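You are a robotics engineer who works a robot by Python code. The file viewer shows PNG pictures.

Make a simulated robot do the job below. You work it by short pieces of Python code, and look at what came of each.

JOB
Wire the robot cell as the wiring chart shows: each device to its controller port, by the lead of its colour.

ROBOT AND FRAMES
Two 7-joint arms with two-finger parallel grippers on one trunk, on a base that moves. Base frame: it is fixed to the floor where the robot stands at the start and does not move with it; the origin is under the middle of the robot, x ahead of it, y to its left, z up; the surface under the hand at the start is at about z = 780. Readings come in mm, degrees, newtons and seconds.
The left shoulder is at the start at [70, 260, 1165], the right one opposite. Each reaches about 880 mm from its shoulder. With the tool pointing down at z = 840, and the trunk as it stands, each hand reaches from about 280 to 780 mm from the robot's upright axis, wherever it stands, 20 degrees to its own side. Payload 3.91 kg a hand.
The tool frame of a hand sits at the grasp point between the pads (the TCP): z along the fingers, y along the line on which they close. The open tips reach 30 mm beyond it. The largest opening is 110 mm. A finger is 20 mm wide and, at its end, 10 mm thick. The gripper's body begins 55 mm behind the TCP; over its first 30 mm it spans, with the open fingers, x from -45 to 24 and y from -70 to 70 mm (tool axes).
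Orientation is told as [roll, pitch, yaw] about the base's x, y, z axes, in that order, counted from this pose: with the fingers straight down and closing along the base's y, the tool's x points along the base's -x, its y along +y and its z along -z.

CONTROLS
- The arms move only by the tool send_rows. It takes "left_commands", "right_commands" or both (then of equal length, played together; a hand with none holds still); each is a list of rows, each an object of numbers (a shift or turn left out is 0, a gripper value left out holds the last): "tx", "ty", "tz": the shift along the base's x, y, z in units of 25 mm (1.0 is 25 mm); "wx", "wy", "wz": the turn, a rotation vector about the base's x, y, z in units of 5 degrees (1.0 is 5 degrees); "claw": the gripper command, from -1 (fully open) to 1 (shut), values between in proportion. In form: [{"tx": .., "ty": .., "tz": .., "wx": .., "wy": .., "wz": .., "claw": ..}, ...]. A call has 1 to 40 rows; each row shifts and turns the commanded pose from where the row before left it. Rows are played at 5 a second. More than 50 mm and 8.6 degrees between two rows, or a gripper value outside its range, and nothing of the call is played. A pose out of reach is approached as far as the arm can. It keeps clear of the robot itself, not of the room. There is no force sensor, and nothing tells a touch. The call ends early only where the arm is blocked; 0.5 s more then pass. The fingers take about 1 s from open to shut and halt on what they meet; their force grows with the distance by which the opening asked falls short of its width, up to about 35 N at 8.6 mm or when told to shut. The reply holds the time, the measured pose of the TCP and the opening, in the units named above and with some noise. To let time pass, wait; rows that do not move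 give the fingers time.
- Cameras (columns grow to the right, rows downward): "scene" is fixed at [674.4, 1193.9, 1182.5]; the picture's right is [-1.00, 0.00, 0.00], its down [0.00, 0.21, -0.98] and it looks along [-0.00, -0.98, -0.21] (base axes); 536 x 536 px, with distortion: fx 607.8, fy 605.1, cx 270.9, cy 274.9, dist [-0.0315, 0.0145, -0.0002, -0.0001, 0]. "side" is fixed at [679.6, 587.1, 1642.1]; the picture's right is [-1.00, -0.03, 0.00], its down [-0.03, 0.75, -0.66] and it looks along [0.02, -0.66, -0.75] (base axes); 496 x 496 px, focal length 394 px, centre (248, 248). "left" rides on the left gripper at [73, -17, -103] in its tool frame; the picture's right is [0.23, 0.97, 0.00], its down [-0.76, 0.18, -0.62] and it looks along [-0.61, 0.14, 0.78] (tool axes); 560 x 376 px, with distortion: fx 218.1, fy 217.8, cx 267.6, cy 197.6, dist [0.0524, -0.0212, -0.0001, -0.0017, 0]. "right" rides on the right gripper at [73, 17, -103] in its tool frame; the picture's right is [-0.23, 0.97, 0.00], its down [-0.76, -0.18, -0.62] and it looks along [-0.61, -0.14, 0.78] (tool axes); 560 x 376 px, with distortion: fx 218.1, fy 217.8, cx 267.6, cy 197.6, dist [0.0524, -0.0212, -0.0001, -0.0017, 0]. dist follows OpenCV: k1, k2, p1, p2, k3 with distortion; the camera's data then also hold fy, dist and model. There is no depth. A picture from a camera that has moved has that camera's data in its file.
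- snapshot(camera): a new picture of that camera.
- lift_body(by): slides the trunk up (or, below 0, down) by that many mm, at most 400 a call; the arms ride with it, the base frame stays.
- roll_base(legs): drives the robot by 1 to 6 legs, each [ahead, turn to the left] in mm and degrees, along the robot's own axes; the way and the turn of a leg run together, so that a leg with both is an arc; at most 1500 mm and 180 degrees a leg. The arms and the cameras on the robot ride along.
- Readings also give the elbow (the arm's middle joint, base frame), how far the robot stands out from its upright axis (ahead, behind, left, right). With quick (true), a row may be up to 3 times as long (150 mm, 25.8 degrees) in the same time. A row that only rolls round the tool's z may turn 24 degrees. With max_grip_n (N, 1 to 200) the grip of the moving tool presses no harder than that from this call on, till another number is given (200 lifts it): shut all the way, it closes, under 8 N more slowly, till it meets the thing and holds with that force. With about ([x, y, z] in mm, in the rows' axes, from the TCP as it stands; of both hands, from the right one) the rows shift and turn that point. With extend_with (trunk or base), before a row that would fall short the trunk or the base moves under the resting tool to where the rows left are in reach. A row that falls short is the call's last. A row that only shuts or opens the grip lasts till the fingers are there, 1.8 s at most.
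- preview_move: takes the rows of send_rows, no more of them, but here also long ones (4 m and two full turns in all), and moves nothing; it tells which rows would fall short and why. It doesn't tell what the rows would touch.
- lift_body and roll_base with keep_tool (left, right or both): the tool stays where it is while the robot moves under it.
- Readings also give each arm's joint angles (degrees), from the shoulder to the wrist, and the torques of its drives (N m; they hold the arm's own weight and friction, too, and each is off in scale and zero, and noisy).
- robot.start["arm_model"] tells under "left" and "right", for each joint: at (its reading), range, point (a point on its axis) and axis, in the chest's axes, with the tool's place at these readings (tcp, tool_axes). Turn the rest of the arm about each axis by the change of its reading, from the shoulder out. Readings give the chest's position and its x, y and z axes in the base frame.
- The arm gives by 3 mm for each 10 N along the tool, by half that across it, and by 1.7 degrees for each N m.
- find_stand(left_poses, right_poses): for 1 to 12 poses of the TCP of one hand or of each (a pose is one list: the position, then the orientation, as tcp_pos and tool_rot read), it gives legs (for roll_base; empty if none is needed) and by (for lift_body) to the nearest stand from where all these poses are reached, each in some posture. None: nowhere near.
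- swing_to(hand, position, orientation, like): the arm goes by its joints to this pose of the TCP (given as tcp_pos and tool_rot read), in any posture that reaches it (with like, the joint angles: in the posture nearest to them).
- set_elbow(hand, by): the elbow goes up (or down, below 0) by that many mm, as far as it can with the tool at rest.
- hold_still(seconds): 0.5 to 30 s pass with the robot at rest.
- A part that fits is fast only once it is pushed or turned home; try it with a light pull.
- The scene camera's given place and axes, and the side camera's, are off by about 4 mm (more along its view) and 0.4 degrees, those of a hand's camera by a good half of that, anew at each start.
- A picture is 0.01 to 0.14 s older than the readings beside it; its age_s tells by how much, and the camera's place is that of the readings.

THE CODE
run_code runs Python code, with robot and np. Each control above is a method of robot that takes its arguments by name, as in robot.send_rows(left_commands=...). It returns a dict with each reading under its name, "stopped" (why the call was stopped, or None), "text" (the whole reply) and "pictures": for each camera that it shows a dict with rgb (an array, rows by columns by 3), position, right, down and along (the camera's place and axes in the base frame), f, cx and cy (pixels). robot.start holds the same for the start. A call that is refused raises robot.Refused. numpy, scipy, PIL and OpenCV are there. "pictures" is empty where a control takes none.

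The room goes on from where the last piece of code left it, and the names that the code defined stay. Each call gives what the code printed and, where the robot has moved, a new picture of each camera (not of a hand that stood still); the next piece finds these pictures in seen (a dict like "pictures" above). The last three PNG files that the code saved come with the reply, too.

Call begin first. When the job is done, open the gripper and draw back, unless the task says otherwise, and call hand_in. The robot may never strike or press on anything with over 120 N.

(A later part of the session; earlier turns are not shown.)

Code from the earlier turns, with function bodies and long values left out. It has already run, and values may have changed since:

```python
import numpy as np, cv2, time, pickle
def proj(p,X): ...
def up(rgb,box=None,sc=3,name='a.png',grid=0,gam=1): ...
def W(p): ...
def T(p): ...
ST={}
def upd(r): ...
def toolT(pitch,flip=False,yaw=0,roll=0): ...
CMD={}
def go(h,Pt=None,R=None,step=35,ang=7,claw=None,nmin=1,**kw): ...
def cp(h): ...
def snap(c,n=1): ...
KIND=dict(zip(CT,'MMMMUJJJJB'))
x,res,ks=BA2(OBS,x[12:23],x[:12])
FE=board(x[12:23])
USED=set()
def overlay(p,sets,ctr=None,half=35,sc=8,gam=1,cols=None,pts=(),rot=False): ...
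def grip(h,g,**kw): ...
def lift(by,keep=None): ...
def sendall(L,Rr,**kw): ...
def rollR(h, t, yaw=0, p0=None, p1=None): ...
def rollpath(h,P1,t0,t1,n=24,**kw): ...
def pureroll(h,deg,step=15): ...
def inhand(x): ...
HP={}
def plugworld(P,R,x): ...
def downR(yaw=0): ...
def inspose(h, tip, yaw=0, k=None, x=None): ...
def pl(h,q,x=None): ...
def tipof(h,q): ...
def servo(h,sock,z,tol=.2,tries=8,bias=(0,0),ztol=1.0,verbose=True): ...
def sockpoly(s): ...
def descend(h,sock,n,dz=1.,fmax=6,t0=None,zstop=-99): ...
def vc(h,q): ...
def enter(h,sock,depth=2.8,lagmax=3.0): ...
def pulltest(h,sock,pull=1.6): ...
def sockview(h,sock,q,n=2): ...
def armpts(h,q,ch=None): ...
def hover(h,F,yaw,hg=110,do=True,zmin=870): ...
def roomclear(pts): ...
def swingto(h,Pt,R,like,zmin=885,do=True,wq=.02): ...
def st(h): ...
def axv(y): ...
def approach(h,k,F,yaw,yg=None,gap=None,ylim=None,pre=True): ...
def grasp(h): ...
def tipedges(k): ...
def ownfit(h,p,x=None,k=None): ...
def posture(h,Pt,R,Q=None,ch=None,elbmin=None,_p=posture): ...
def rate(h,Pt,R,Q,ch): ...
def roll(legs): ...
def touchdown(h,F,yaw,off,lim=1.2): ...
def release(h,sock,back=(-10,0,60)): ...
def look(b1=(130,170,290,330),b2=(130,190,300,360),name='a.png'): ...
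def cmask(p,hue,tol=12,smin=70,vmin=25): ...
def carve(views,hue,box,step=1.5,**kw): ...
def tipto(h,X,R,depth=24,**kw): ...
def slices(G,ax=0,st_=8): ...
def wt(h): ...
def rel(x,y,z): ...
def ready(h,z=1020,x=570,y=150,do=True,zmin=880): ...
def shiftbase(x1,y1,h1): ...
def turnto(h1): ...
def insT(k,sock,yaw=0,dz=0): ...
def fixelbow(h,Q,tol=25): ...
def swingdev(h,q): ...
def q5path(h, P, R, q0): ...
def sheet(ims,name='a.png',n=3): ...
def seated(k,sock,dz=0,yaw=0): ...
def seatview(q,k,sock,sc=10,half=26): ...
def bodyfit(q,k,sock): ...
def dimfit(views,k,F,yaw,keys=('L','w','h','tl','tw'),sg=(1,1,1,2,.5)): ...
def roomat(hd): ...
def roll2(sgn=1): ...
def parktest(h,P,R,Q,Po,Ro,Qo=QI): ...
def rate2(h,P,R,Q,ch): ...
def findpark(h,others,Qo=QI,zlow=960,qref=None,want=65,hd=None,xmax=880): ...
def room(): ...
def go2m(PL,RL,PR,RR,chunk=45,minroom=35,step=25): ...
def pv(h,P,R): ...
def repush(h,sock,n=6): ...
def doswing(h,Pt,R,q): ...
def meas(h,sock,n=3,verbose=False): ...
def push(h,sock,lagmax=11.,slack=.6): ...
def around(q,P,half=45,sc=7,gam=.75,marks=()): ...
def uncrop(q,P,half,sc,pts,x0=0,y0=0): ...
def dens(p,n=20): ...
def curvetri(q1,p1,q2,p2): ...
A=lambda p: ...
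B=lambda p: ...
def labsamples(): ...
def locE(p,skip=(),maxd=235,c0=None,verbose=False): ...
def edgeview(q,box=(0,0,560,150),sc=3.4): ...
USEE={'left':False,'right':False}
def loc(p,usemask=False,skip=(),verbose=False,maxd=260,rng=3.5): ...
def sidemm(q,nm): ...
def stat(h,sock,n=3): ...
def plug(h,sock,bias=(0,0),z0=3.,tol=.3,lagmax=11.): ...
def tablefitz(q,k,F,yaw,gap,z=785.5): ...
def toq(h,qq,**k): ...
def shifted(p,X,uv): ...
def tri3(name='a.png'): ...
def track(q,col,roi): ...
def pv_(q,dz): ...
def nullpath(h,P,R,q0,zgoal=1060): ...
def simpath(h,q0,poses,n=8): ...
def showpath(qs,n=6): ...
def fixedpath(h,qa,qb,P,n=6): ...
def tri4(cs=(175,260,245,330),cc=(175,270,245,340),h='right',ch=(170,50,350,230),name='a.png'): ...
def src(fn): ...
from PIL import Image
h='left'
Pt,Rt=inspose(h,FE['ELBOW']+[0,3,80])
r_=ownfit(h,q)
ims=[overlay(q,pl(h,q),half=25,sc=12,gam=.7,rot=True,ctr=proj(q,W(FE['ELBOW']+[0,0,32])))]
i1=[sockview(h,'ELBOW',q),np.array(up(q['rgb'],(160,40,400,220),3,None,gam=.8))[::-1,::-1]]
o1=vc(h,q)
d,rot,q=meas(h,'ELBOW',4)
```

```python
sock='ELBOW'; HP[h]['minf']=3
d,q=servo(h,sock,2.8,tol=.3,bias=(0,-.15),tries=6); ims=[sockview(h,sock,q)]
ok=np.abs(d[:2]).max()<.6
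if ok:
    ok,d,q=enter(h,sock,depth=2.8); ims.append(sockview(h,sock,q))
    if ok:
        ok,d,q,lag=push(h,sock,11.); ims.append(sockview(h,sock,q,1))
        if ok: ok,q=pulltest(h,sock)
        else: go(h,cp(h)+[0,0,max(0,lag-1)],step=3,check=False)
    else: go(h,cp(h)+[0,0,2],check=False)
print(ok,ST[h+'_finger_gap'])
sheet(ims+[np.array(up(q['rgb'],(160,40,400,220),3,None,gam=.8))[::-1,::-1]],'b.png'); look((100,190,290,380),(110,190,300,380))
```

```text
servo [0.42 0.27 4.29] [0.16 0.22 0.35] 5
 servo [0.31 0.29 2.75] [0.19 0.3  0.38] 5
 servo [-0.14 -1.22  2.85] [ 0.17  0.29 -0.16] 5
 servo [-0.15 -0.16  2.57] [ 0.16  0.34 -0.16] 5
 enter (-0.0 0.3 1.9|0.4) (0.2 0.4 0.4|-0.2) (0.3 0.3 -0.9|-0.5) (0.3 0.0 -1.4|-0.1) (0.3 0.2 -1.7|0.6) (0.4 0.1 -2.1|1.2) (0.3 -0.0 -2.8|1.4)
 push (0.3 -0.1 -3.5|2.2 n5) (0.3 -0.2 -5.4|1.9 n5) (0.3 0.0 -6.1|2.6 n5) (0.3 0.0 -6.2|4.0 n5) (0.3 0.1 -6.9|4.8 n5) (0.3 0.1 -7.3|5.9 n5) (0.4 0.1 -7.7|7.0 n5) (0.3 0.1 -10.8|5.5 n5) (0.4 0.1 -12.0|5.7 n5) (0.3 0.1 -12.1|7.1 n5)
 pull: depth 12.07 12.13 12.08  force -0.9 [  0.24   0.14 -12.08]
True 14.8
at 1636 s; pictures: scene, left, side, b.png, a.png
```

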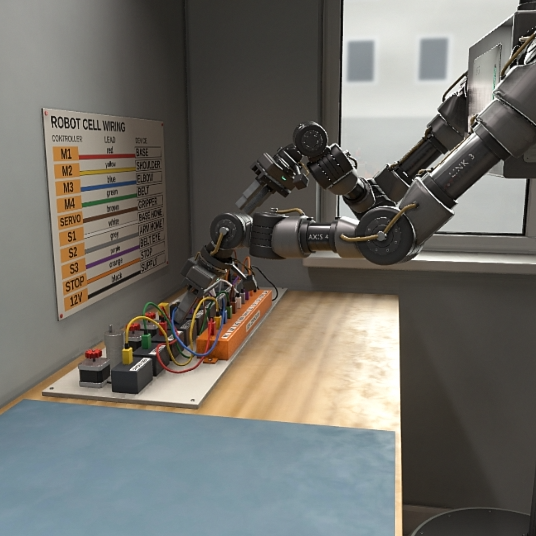

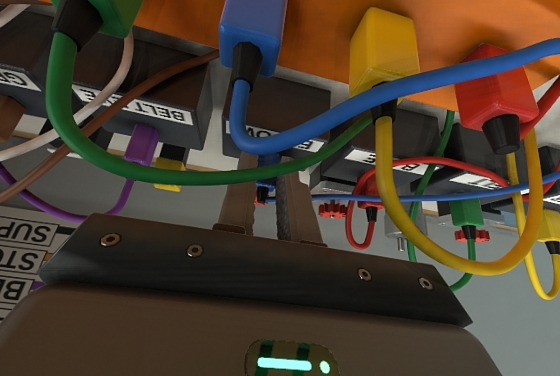

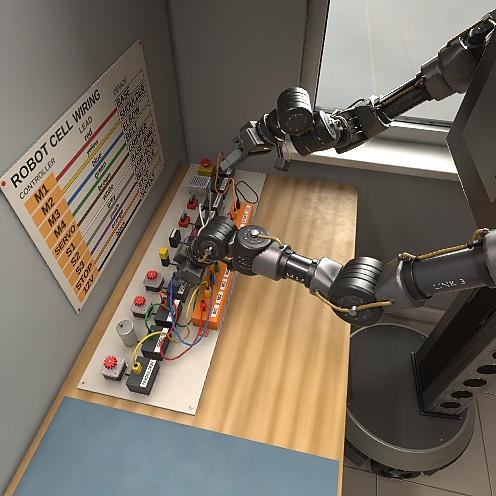

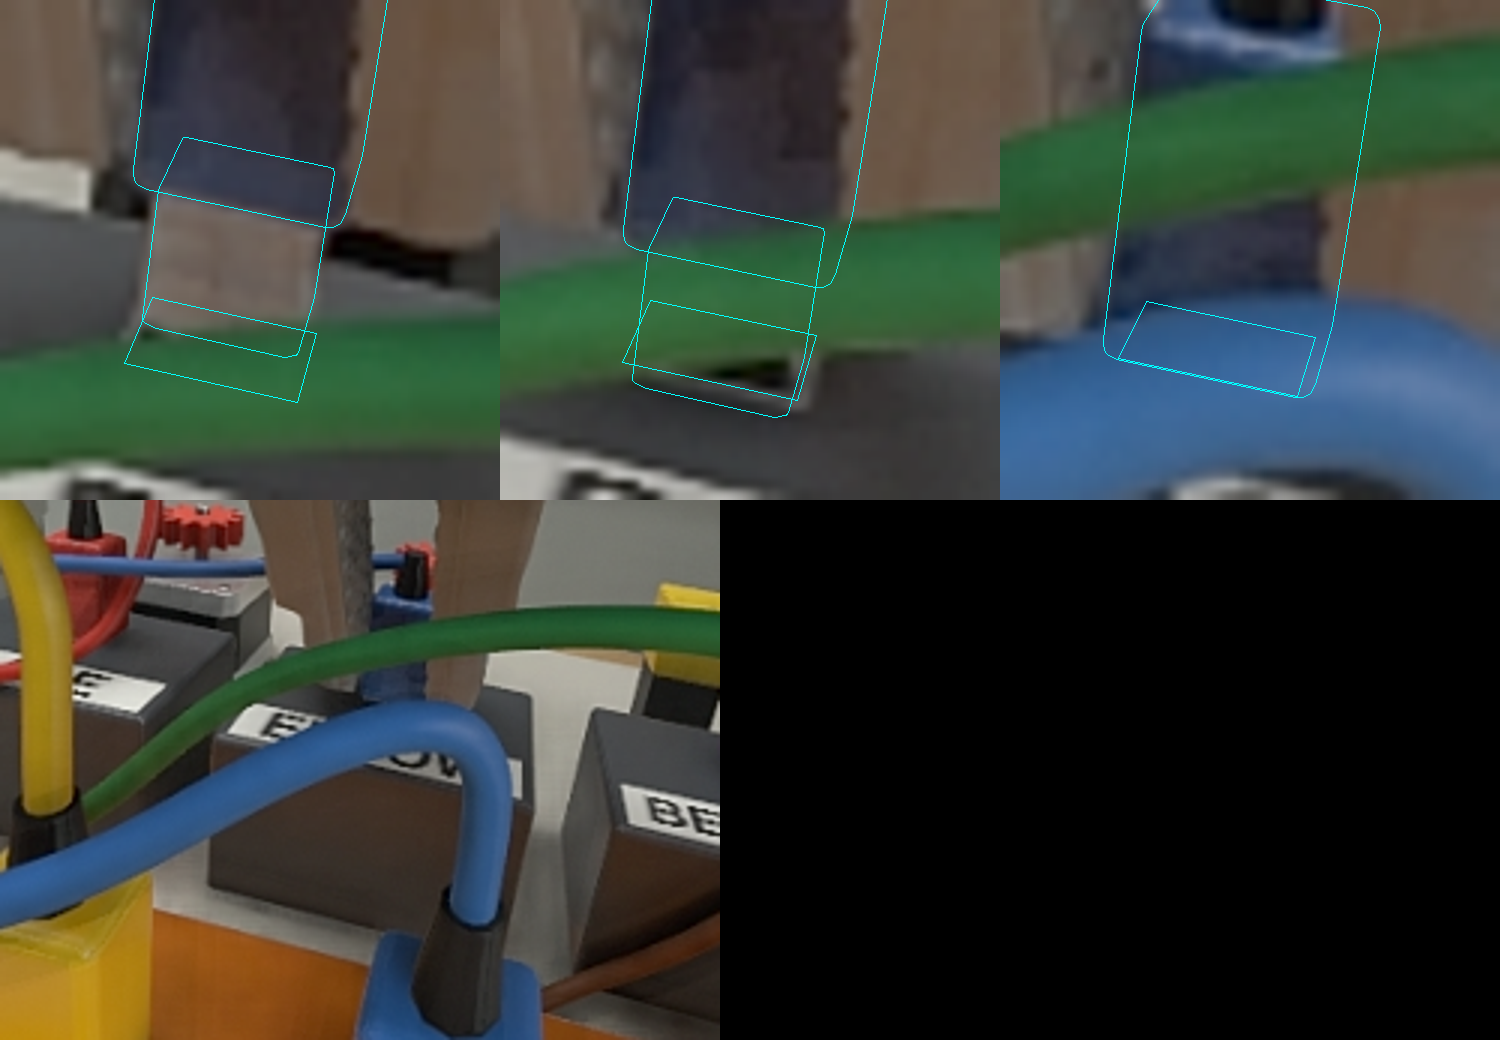

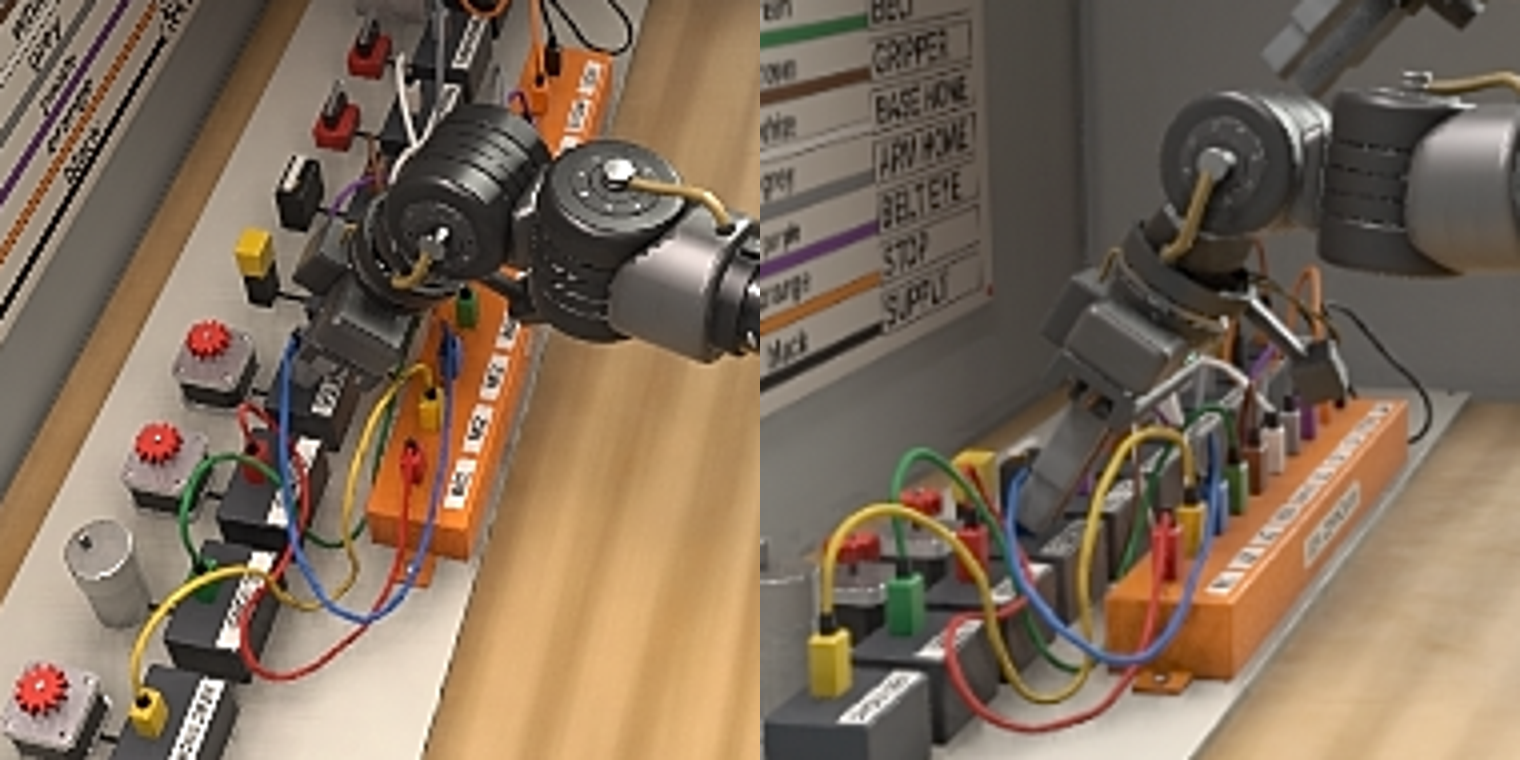

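```python
ok,q=pulltest(h,sock,pull=2.4); print(ok)
grip(h,24); USED.add('ELBOW')
R=CMD[h][1]; ax=T(R[:,2]); print(ax)
go(h,cp(h)-ax*12+[-2,0,0],step=4,check=False)
q=snap(h,3)
im1=np.array(up(q['rgb'],(170,60,370,230),3.6,None,gam=.8))[::-1,::-1]
go(h,cp(h)-ax*20+[-2,0,0],step=5,check=False)
q=snap(h,3)
im2=np.array(up(q['rgb'],(170,60,370,230),3.6,None,gam=.8))[::-1,::-1]
sheet([im1,im2],'b.png'); look((100,190,290,380),(110,190,300,380))
```

```text
pull: depth 12.05 12.07 12.07  force 0.3 [  0.31   0.18 -12.07]
True
[ 0.55 -0.01 -0.84]
at 1641 s; pictures: scene, left, side, b.png, a.png
```

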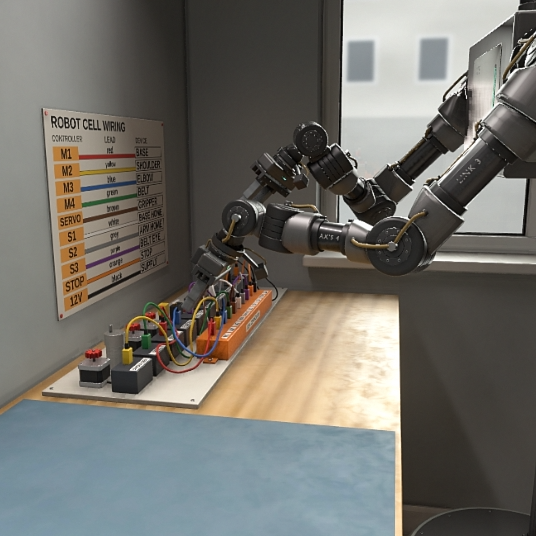

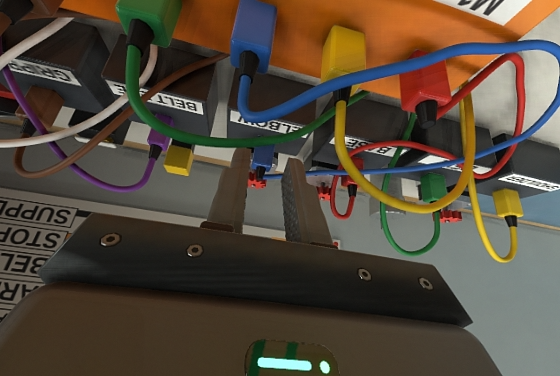

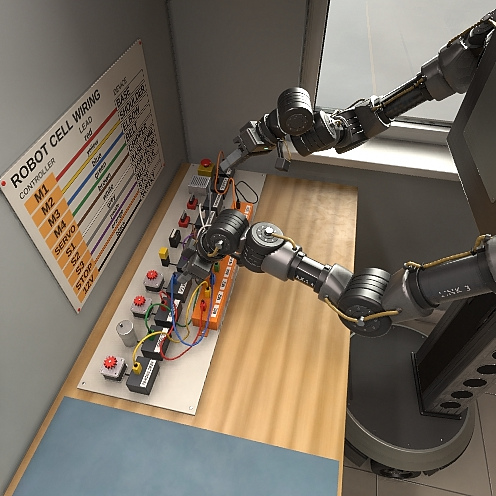

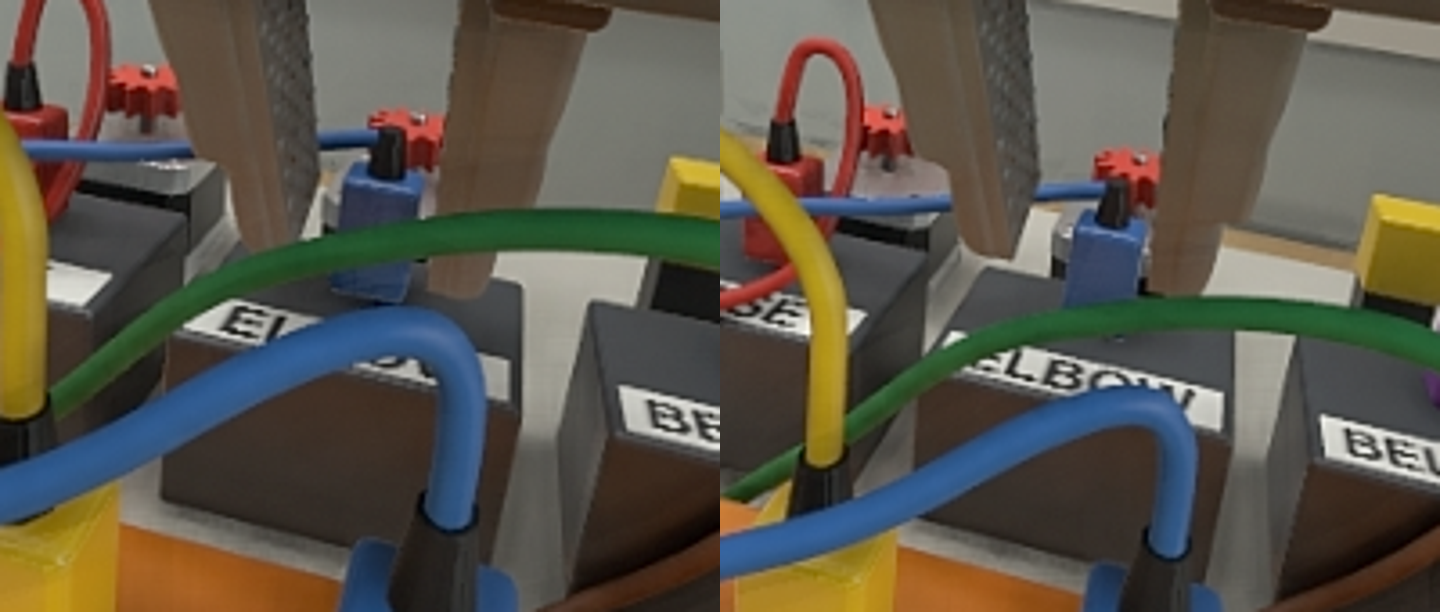

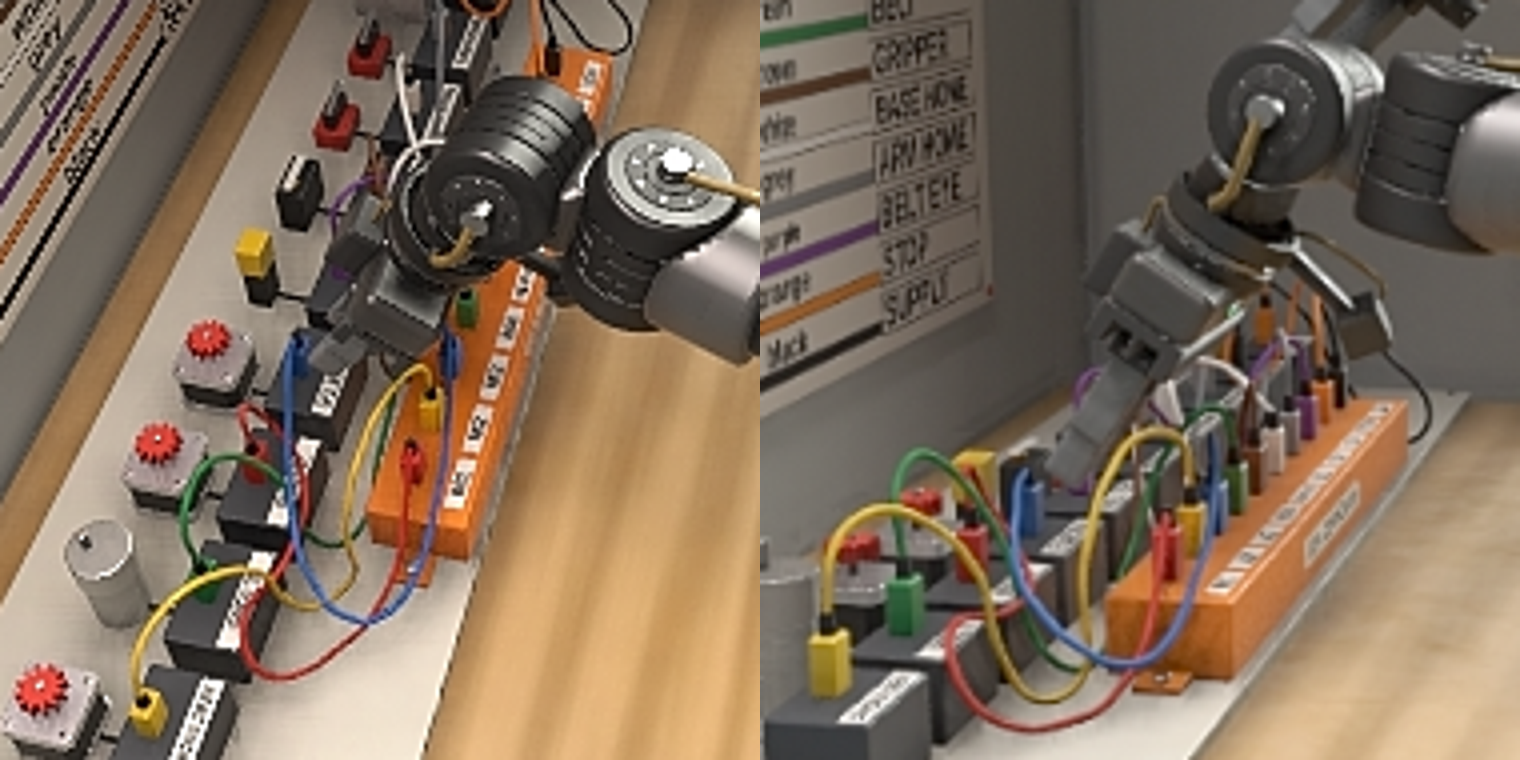

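```python
go(h,cp(h)+[-3,0,20],step=6,check=False)
go(h,cp(h)+[0,0,25],step=8,check=False)
upd(robot.hold_still(seconds=.5))
q=loc(snap(h,5)); print(q['feat']); st(h)
sheet([seatview(q,KIND[s],s,sc=9,half=24) for s in ('BELT','BASE','ELBOW','BELTEYE','GRIPPER','SHOULDER')],'b.png'); look((100,190,290,380),(110,190,300,380))
```

```text
[(np.str_('L_BASE'), 26), (np.str_('L_BELTEYE'), 45), (np.str_('L_ELBOW'), 56)]
left cmd [816. 164. 934.] q [ 35.  -6. -25.  75.  10. -78.  10.] elb [ 426.  256. 1019.] grip 23.9 ch 1311 room 166 arms 94
at 1644 s; pictures: scene, left, side, b.png, a.png
```

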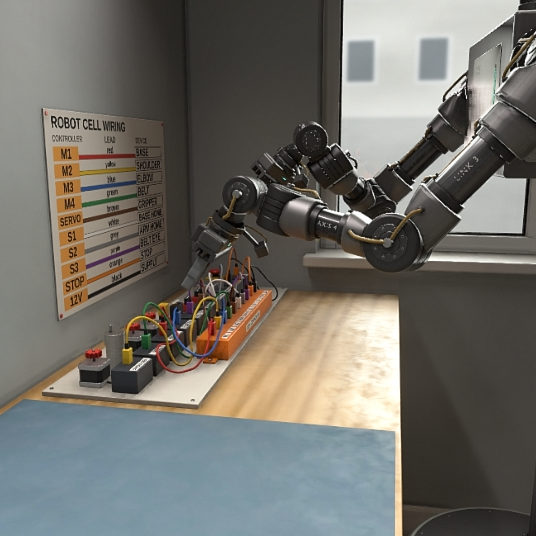

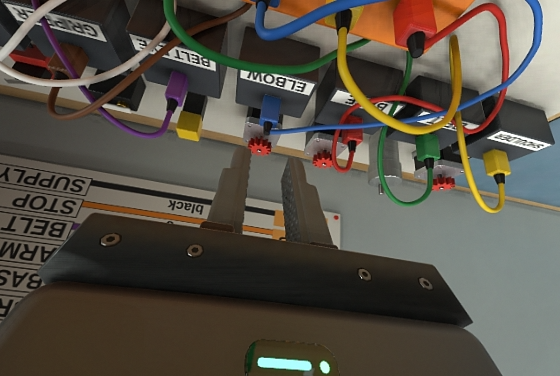

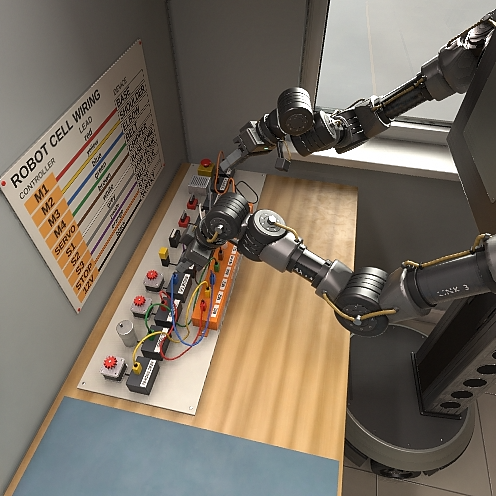

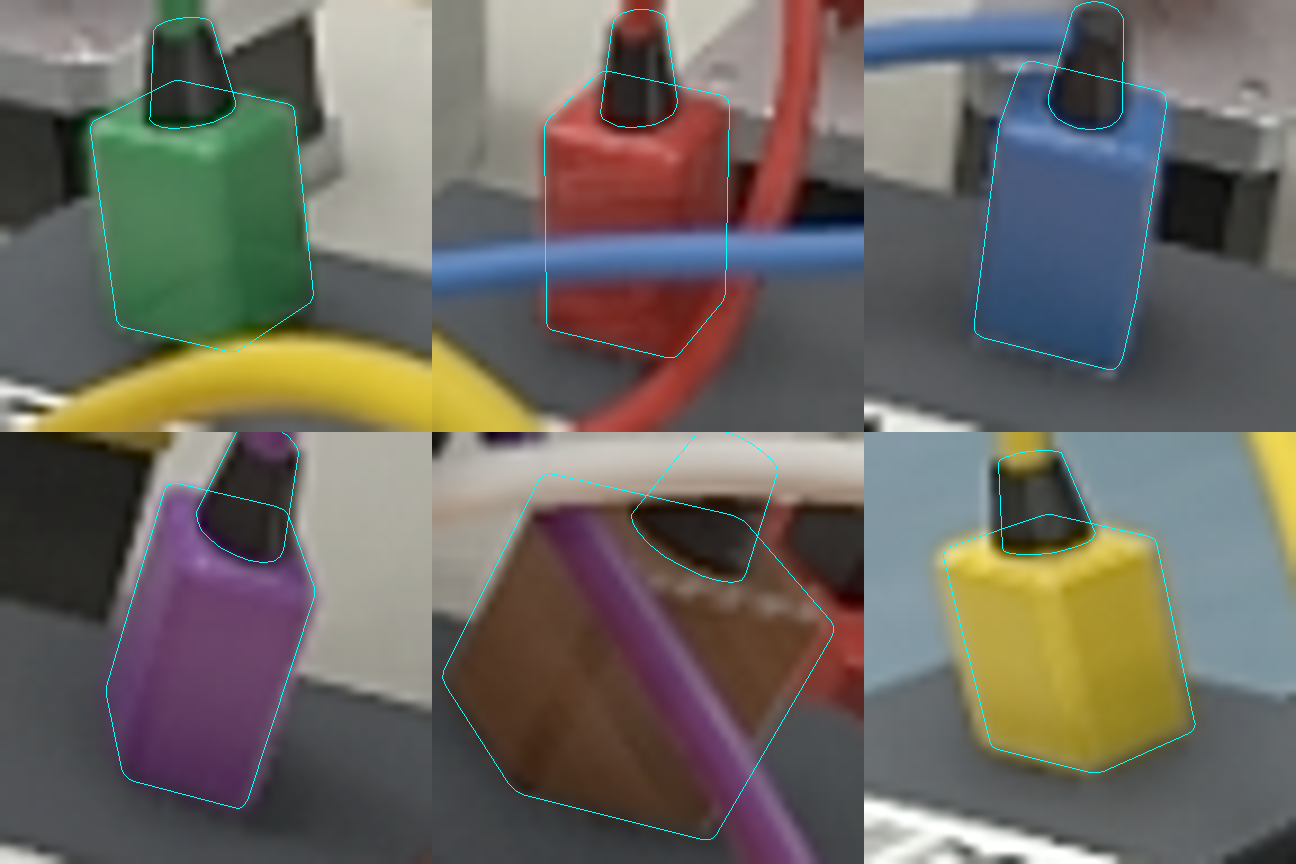

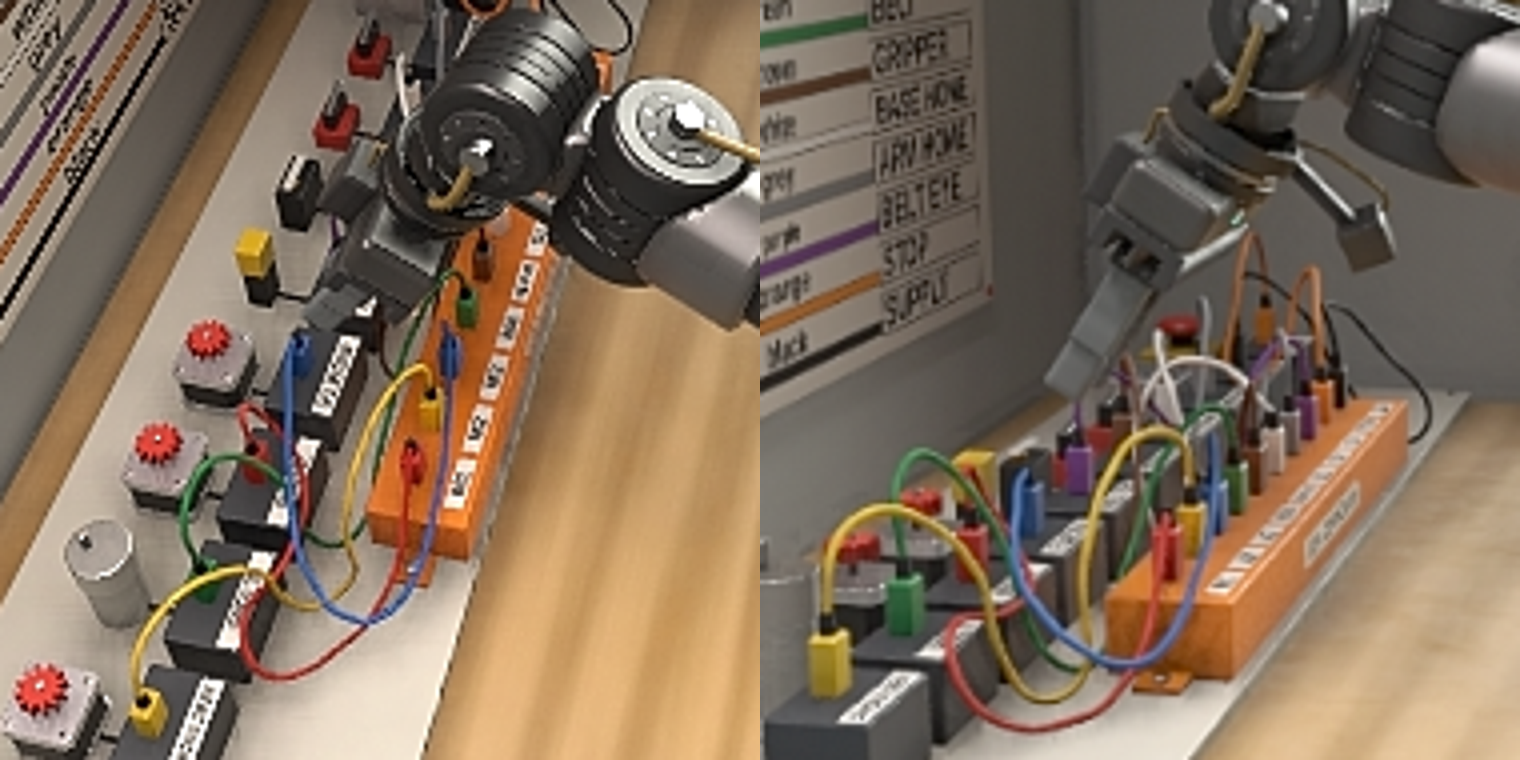

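```python
go(h,cp(h)+[0,0,40],step=12)
go(h,[715,150,972],step=15); go(h,[700,150,945],step=12); st(h)
upd(robot.hold_still(seconds=.5))
q=loc(snap(h,5)); print(q['feat'])
sheet([seatview(q,KIND[s],s,sc=8,half=27) for s in ('M1','M2','M3','M4','SERVO','S1')],'b.png')
```

```text
left cmd [700. 150. 945.] q [ 25.   4. -41. 102.  16. -92.  20.] elb [367. 313. 979.] grip 23.9 ch 1311 room 283 arms 77
[(np.str_('L_M2'), 31), (np.str_('L_M3'), 41), (np.str_('L_M4'), 45), (np.str_('L_SERVO'), 25)]
at 1648 s; pictures: scene, left, side, b.png
```

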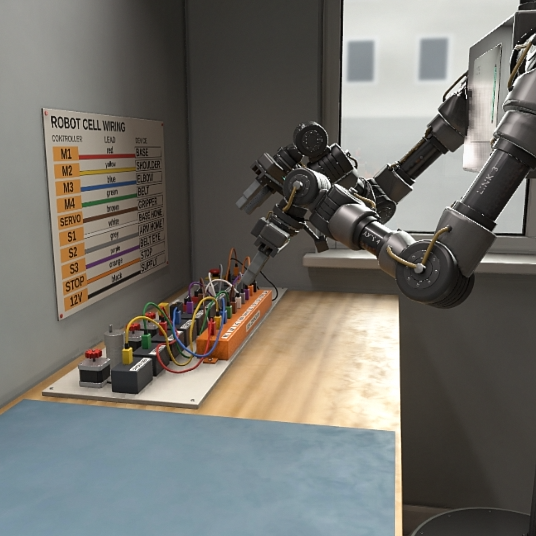

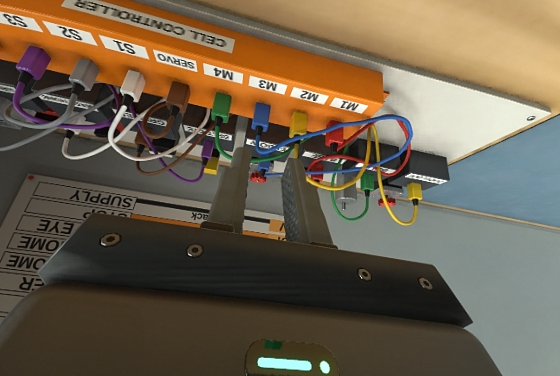

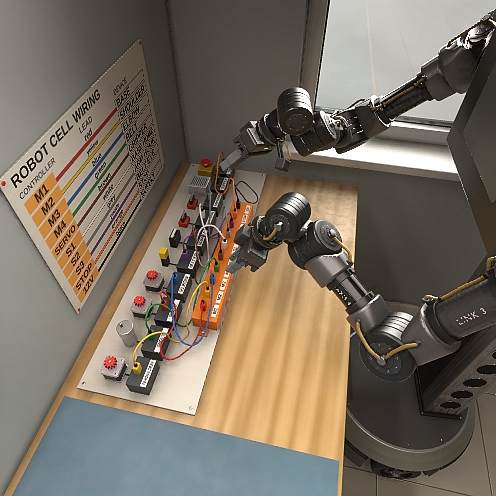

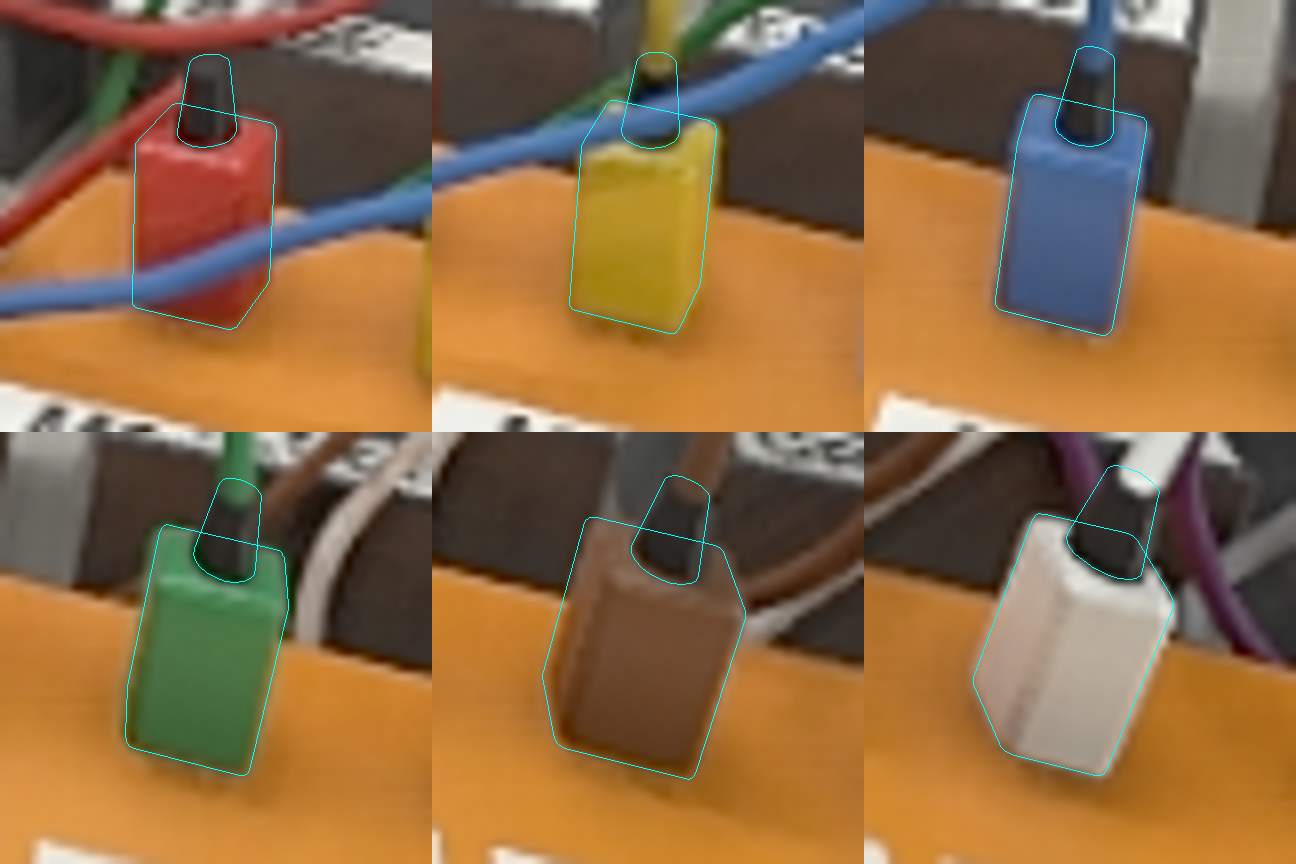

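```python
USEE['left']=False
go(h,cp(h)+[-15,0,45],step=15); go(h,[660,360,1030],toolT(38,False,10),step=25); st(h)
print({k:FE[k].round() for k in ('S2','S3','cSTOP','12V','BASEHOME','ARMHOME','SUPPLY','dSTOP')})
Rv=toolT(33,False,0)
poses=[(np.array([690,-70,1040.]),Rv),(np.array([685,-75,960.]),Rv),(np.array([690,-120,1020.]),Rv),(np.array([790,-170,1020.]),toolT(25,False,-5))]
res=simpath('right',ST['right_joint angles'],poses)
for a in res[0]: print(a, round(roomclear(armpts('right',a[0]))))
```

```text
Traceback (most recent call last):
  File "code371", line 2, in <module>
    go(h,cp(h)+[-15,0,45],step=15); go(h,[660,360,1030],toolT(38,False,10),step=25); st(h)
                                    ~~^^^^^^^^^^^^^^^^^^^^^^^^^^^^^^^^^^^^^^^^^^^^^
RuntimeError: PREVIEW: left hand would fall short: row 8, 9 (row 8: the arm would meet the robot's body; short by 5.0 mm and 0.0 degrees; another posture of the arm reaches the last pose; with extend_with the robot looks for a place from which the rows are in reach)
at 1650 s; pictures: scene, left, side
```

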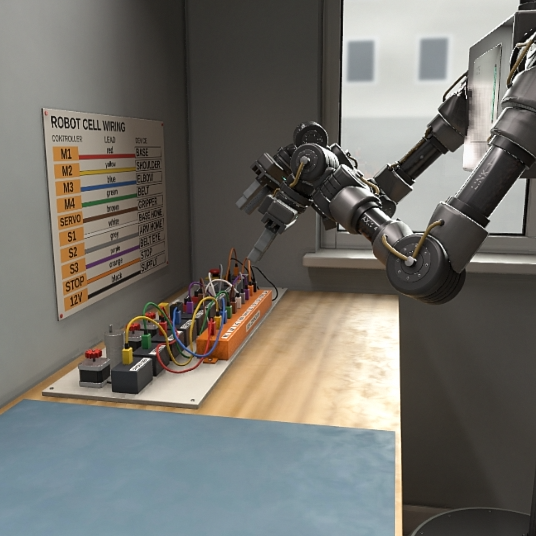

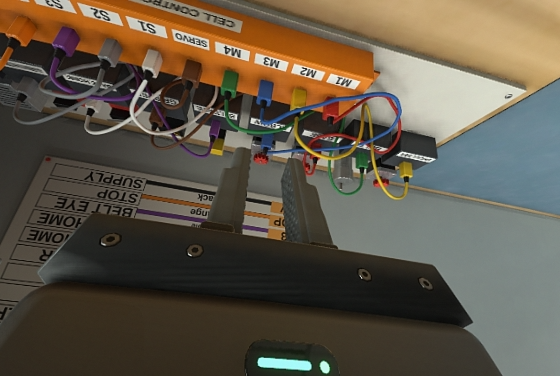

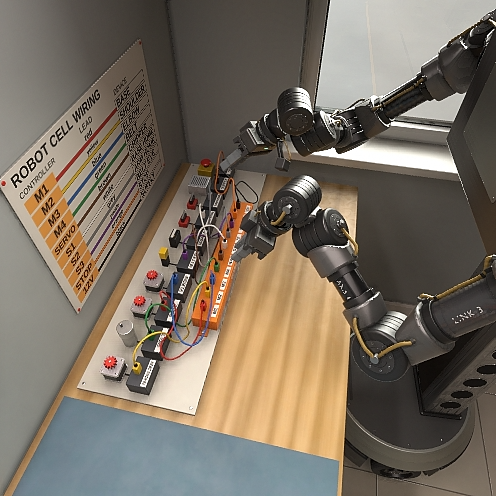

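```python
go(h,[735,380,1040],toolT(38,False,10),step=25); st(h); st('right')
print({k:FE[k].round() for k in ('S2','S3','cSTOP','12V','BASEHOME','ARMHOME','SUPPLY','dSTOP')})
Rv=toolT(33,False,0)
poses=[(np.array([715,-70,1040.]),Rv),(np.array([700,-75,970.]),Rv),(np.array([715,-120,1030.]),Rv),(np.array([790,-170,1030.]),toolT(25,False,-5))]
res=simpath('right',ST['right_joint angles'],poses)
for a in res[0]: print(a, round(roomclear(armpts('right',a[0]))))
```

```text
left cmd [ 735.  380. 1040.] q [ 28.   6.  -5. 107.  18. -98.  -8.] elb [384. 345. 993.] grip 23.9 ch 1311 room 246 arms 258
right cmd [ 754.  -52. 1064.] q [  40.   15.  -51.  112.   41. -100.   50.] elb [ 493. -280. 1038.] grip 21.9 ch 1311 room 117 arms 258
{'S2': array([769., -17., 829.]), 'S3': array([769., -57., 829.]), 'cSTOP': array([769., -97., 829.]), '12V': array([ 770., -137.,  829.]), 'BASEHOME': array([861., -77., 829.]), 'ARMHOME': array([ 862., -157.,  829.]), 'SUPPLY': array([ 862., -237.,  829.]), 'dSTOP': array([ 862., -317.,  829.])}
(array([  37.,   15.,  -48.,  114.,   32., -112.,   22.]), 0.0, 1029) 105
(array([  30.,   17.,  -50.,  112.,   33., -101.,   23.]), 0.0, 1000) 75
(array([  32.,   18.,  -41.,  117.,   35., -110.,   14.]), 0.0, 1015) 80
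(array([  38.,   12.,  -26.,   98.,   37., -111.,   -2.]), 0.0, 1033) 117
at 1652 s; pictures: scene, left, side
```

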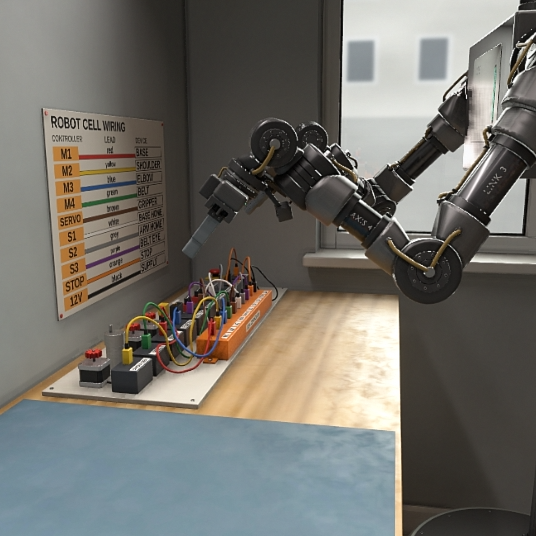

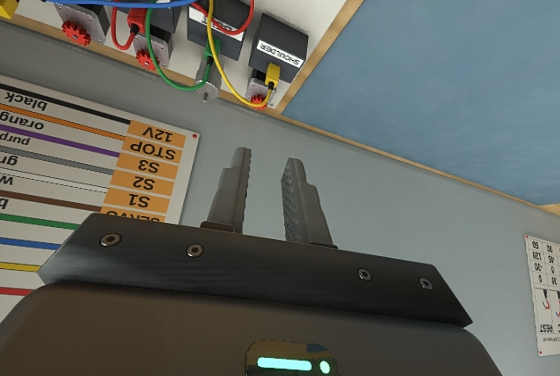

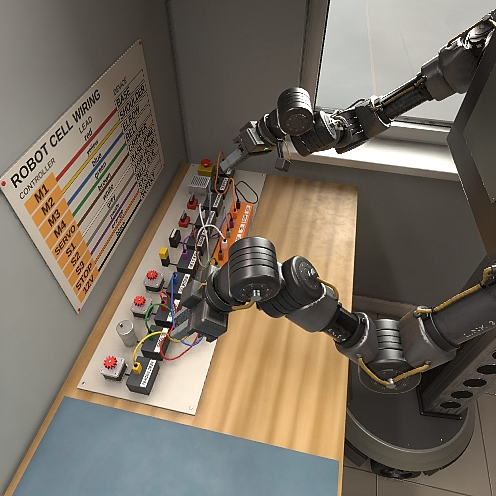

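```python
roll([[-70,0]]); st('left'); st('right')
Rv=toolT(33,False,0)
poses=[(np.array([700,-70,1030.]),Rv),(np.array([695,-75,965.]),Rv),(np.array([715,-110,1030.]),Rv),(np.array([780,-160,1030.]),toolT(28,False,-5)),(np.array([780,-200,1030.]),toolT(28,False,-12))]
res=simpath('right',ST['right_joint angles'],poses)
for a in res[0]: print(a, round(roomclear(armpts('right',a[0]))))
```

```text
base [71.7 16.1  5.2] None
left cmd [ 670.  373. 1038.] q [ 28.   7.  -5. 107.  18. -98.  -8.] elb [317. 340. 994.] grip 23.9 ch 1312 room 313 arms 259
right cmd [ 687.  -58. 1064.] q [ 40.  15. -51. 112.  41. -99.  50.] elb [ 426. -286. 1039.] grip 21.9 ch 1312 room 113 arms 259
(array([  37.,    9.,  -40.,  103.,   30., -104.,   15.]), 0.0, 1026) 121
(array([ 30.,   8., -38.,  99.,  31., -94.,  13.]), 0.0, 998) 103
(array([  35.,    9.,  -32.,  102.,   29., -103.,    7.]), 0.0, 1019) 114
(array([  41.,    5.,  -19.,   86.,   28., -100.,   -1.]), 0.0, 1048) 149
(array([  41.,    9.,  -20.,   86.,   30., -101.,    3.]), 0.0, 1050) 134
at 1654 s; pictures: scene, right, left, side
```

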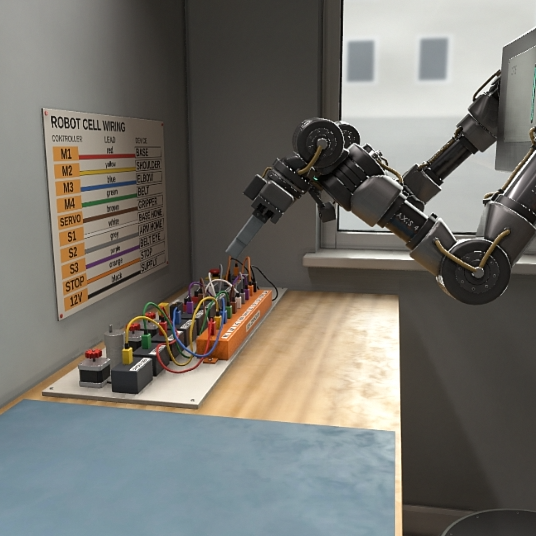

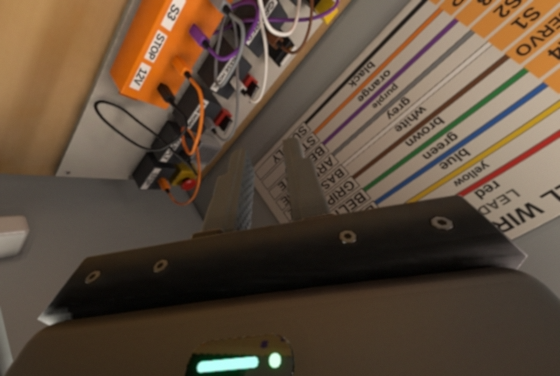

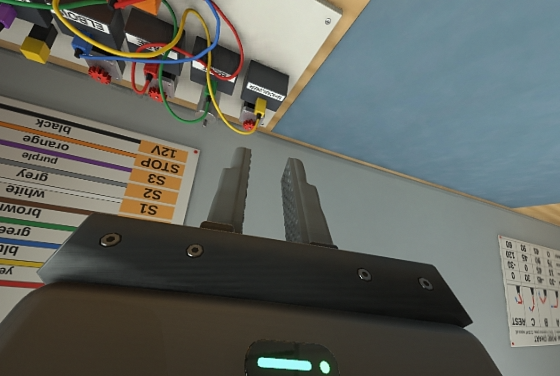

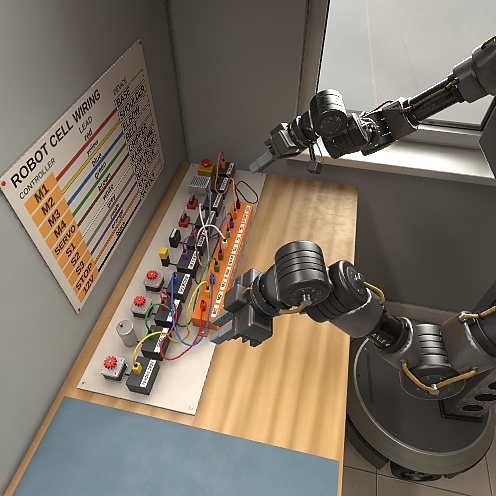

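```python
h='right'; USEE[h]=True
go(h,[690,-70,1030],Rv,step=20,ang=5); go(h,[690,-75,960],Rv,step=15); st(h)
upd(robot.hold_still(seconds=.6))
q=loc(snap(h,6)); print(q['feat'])
sheet([seatview(q,KIND[s],s,sc=8,half=27) for s in ('S1','S2','S3','cSTOP','12V')],'b.png')
Image.fromarray(np.array(up(q['rgb'],(0,0,560,240),2.7,None,gam=.7))[::-1,::-1]).save('a.png')
```

```text
right cmd [690. -75. 960.] q [ 29.   8. -38. 100.  30. -94.  13.] elb [ 373. -253.  996.] grip 21.9 ch 1313 room 102 arms 261
[]
at 1658 s; pictures: scene, right, side, b.png, a.png
```

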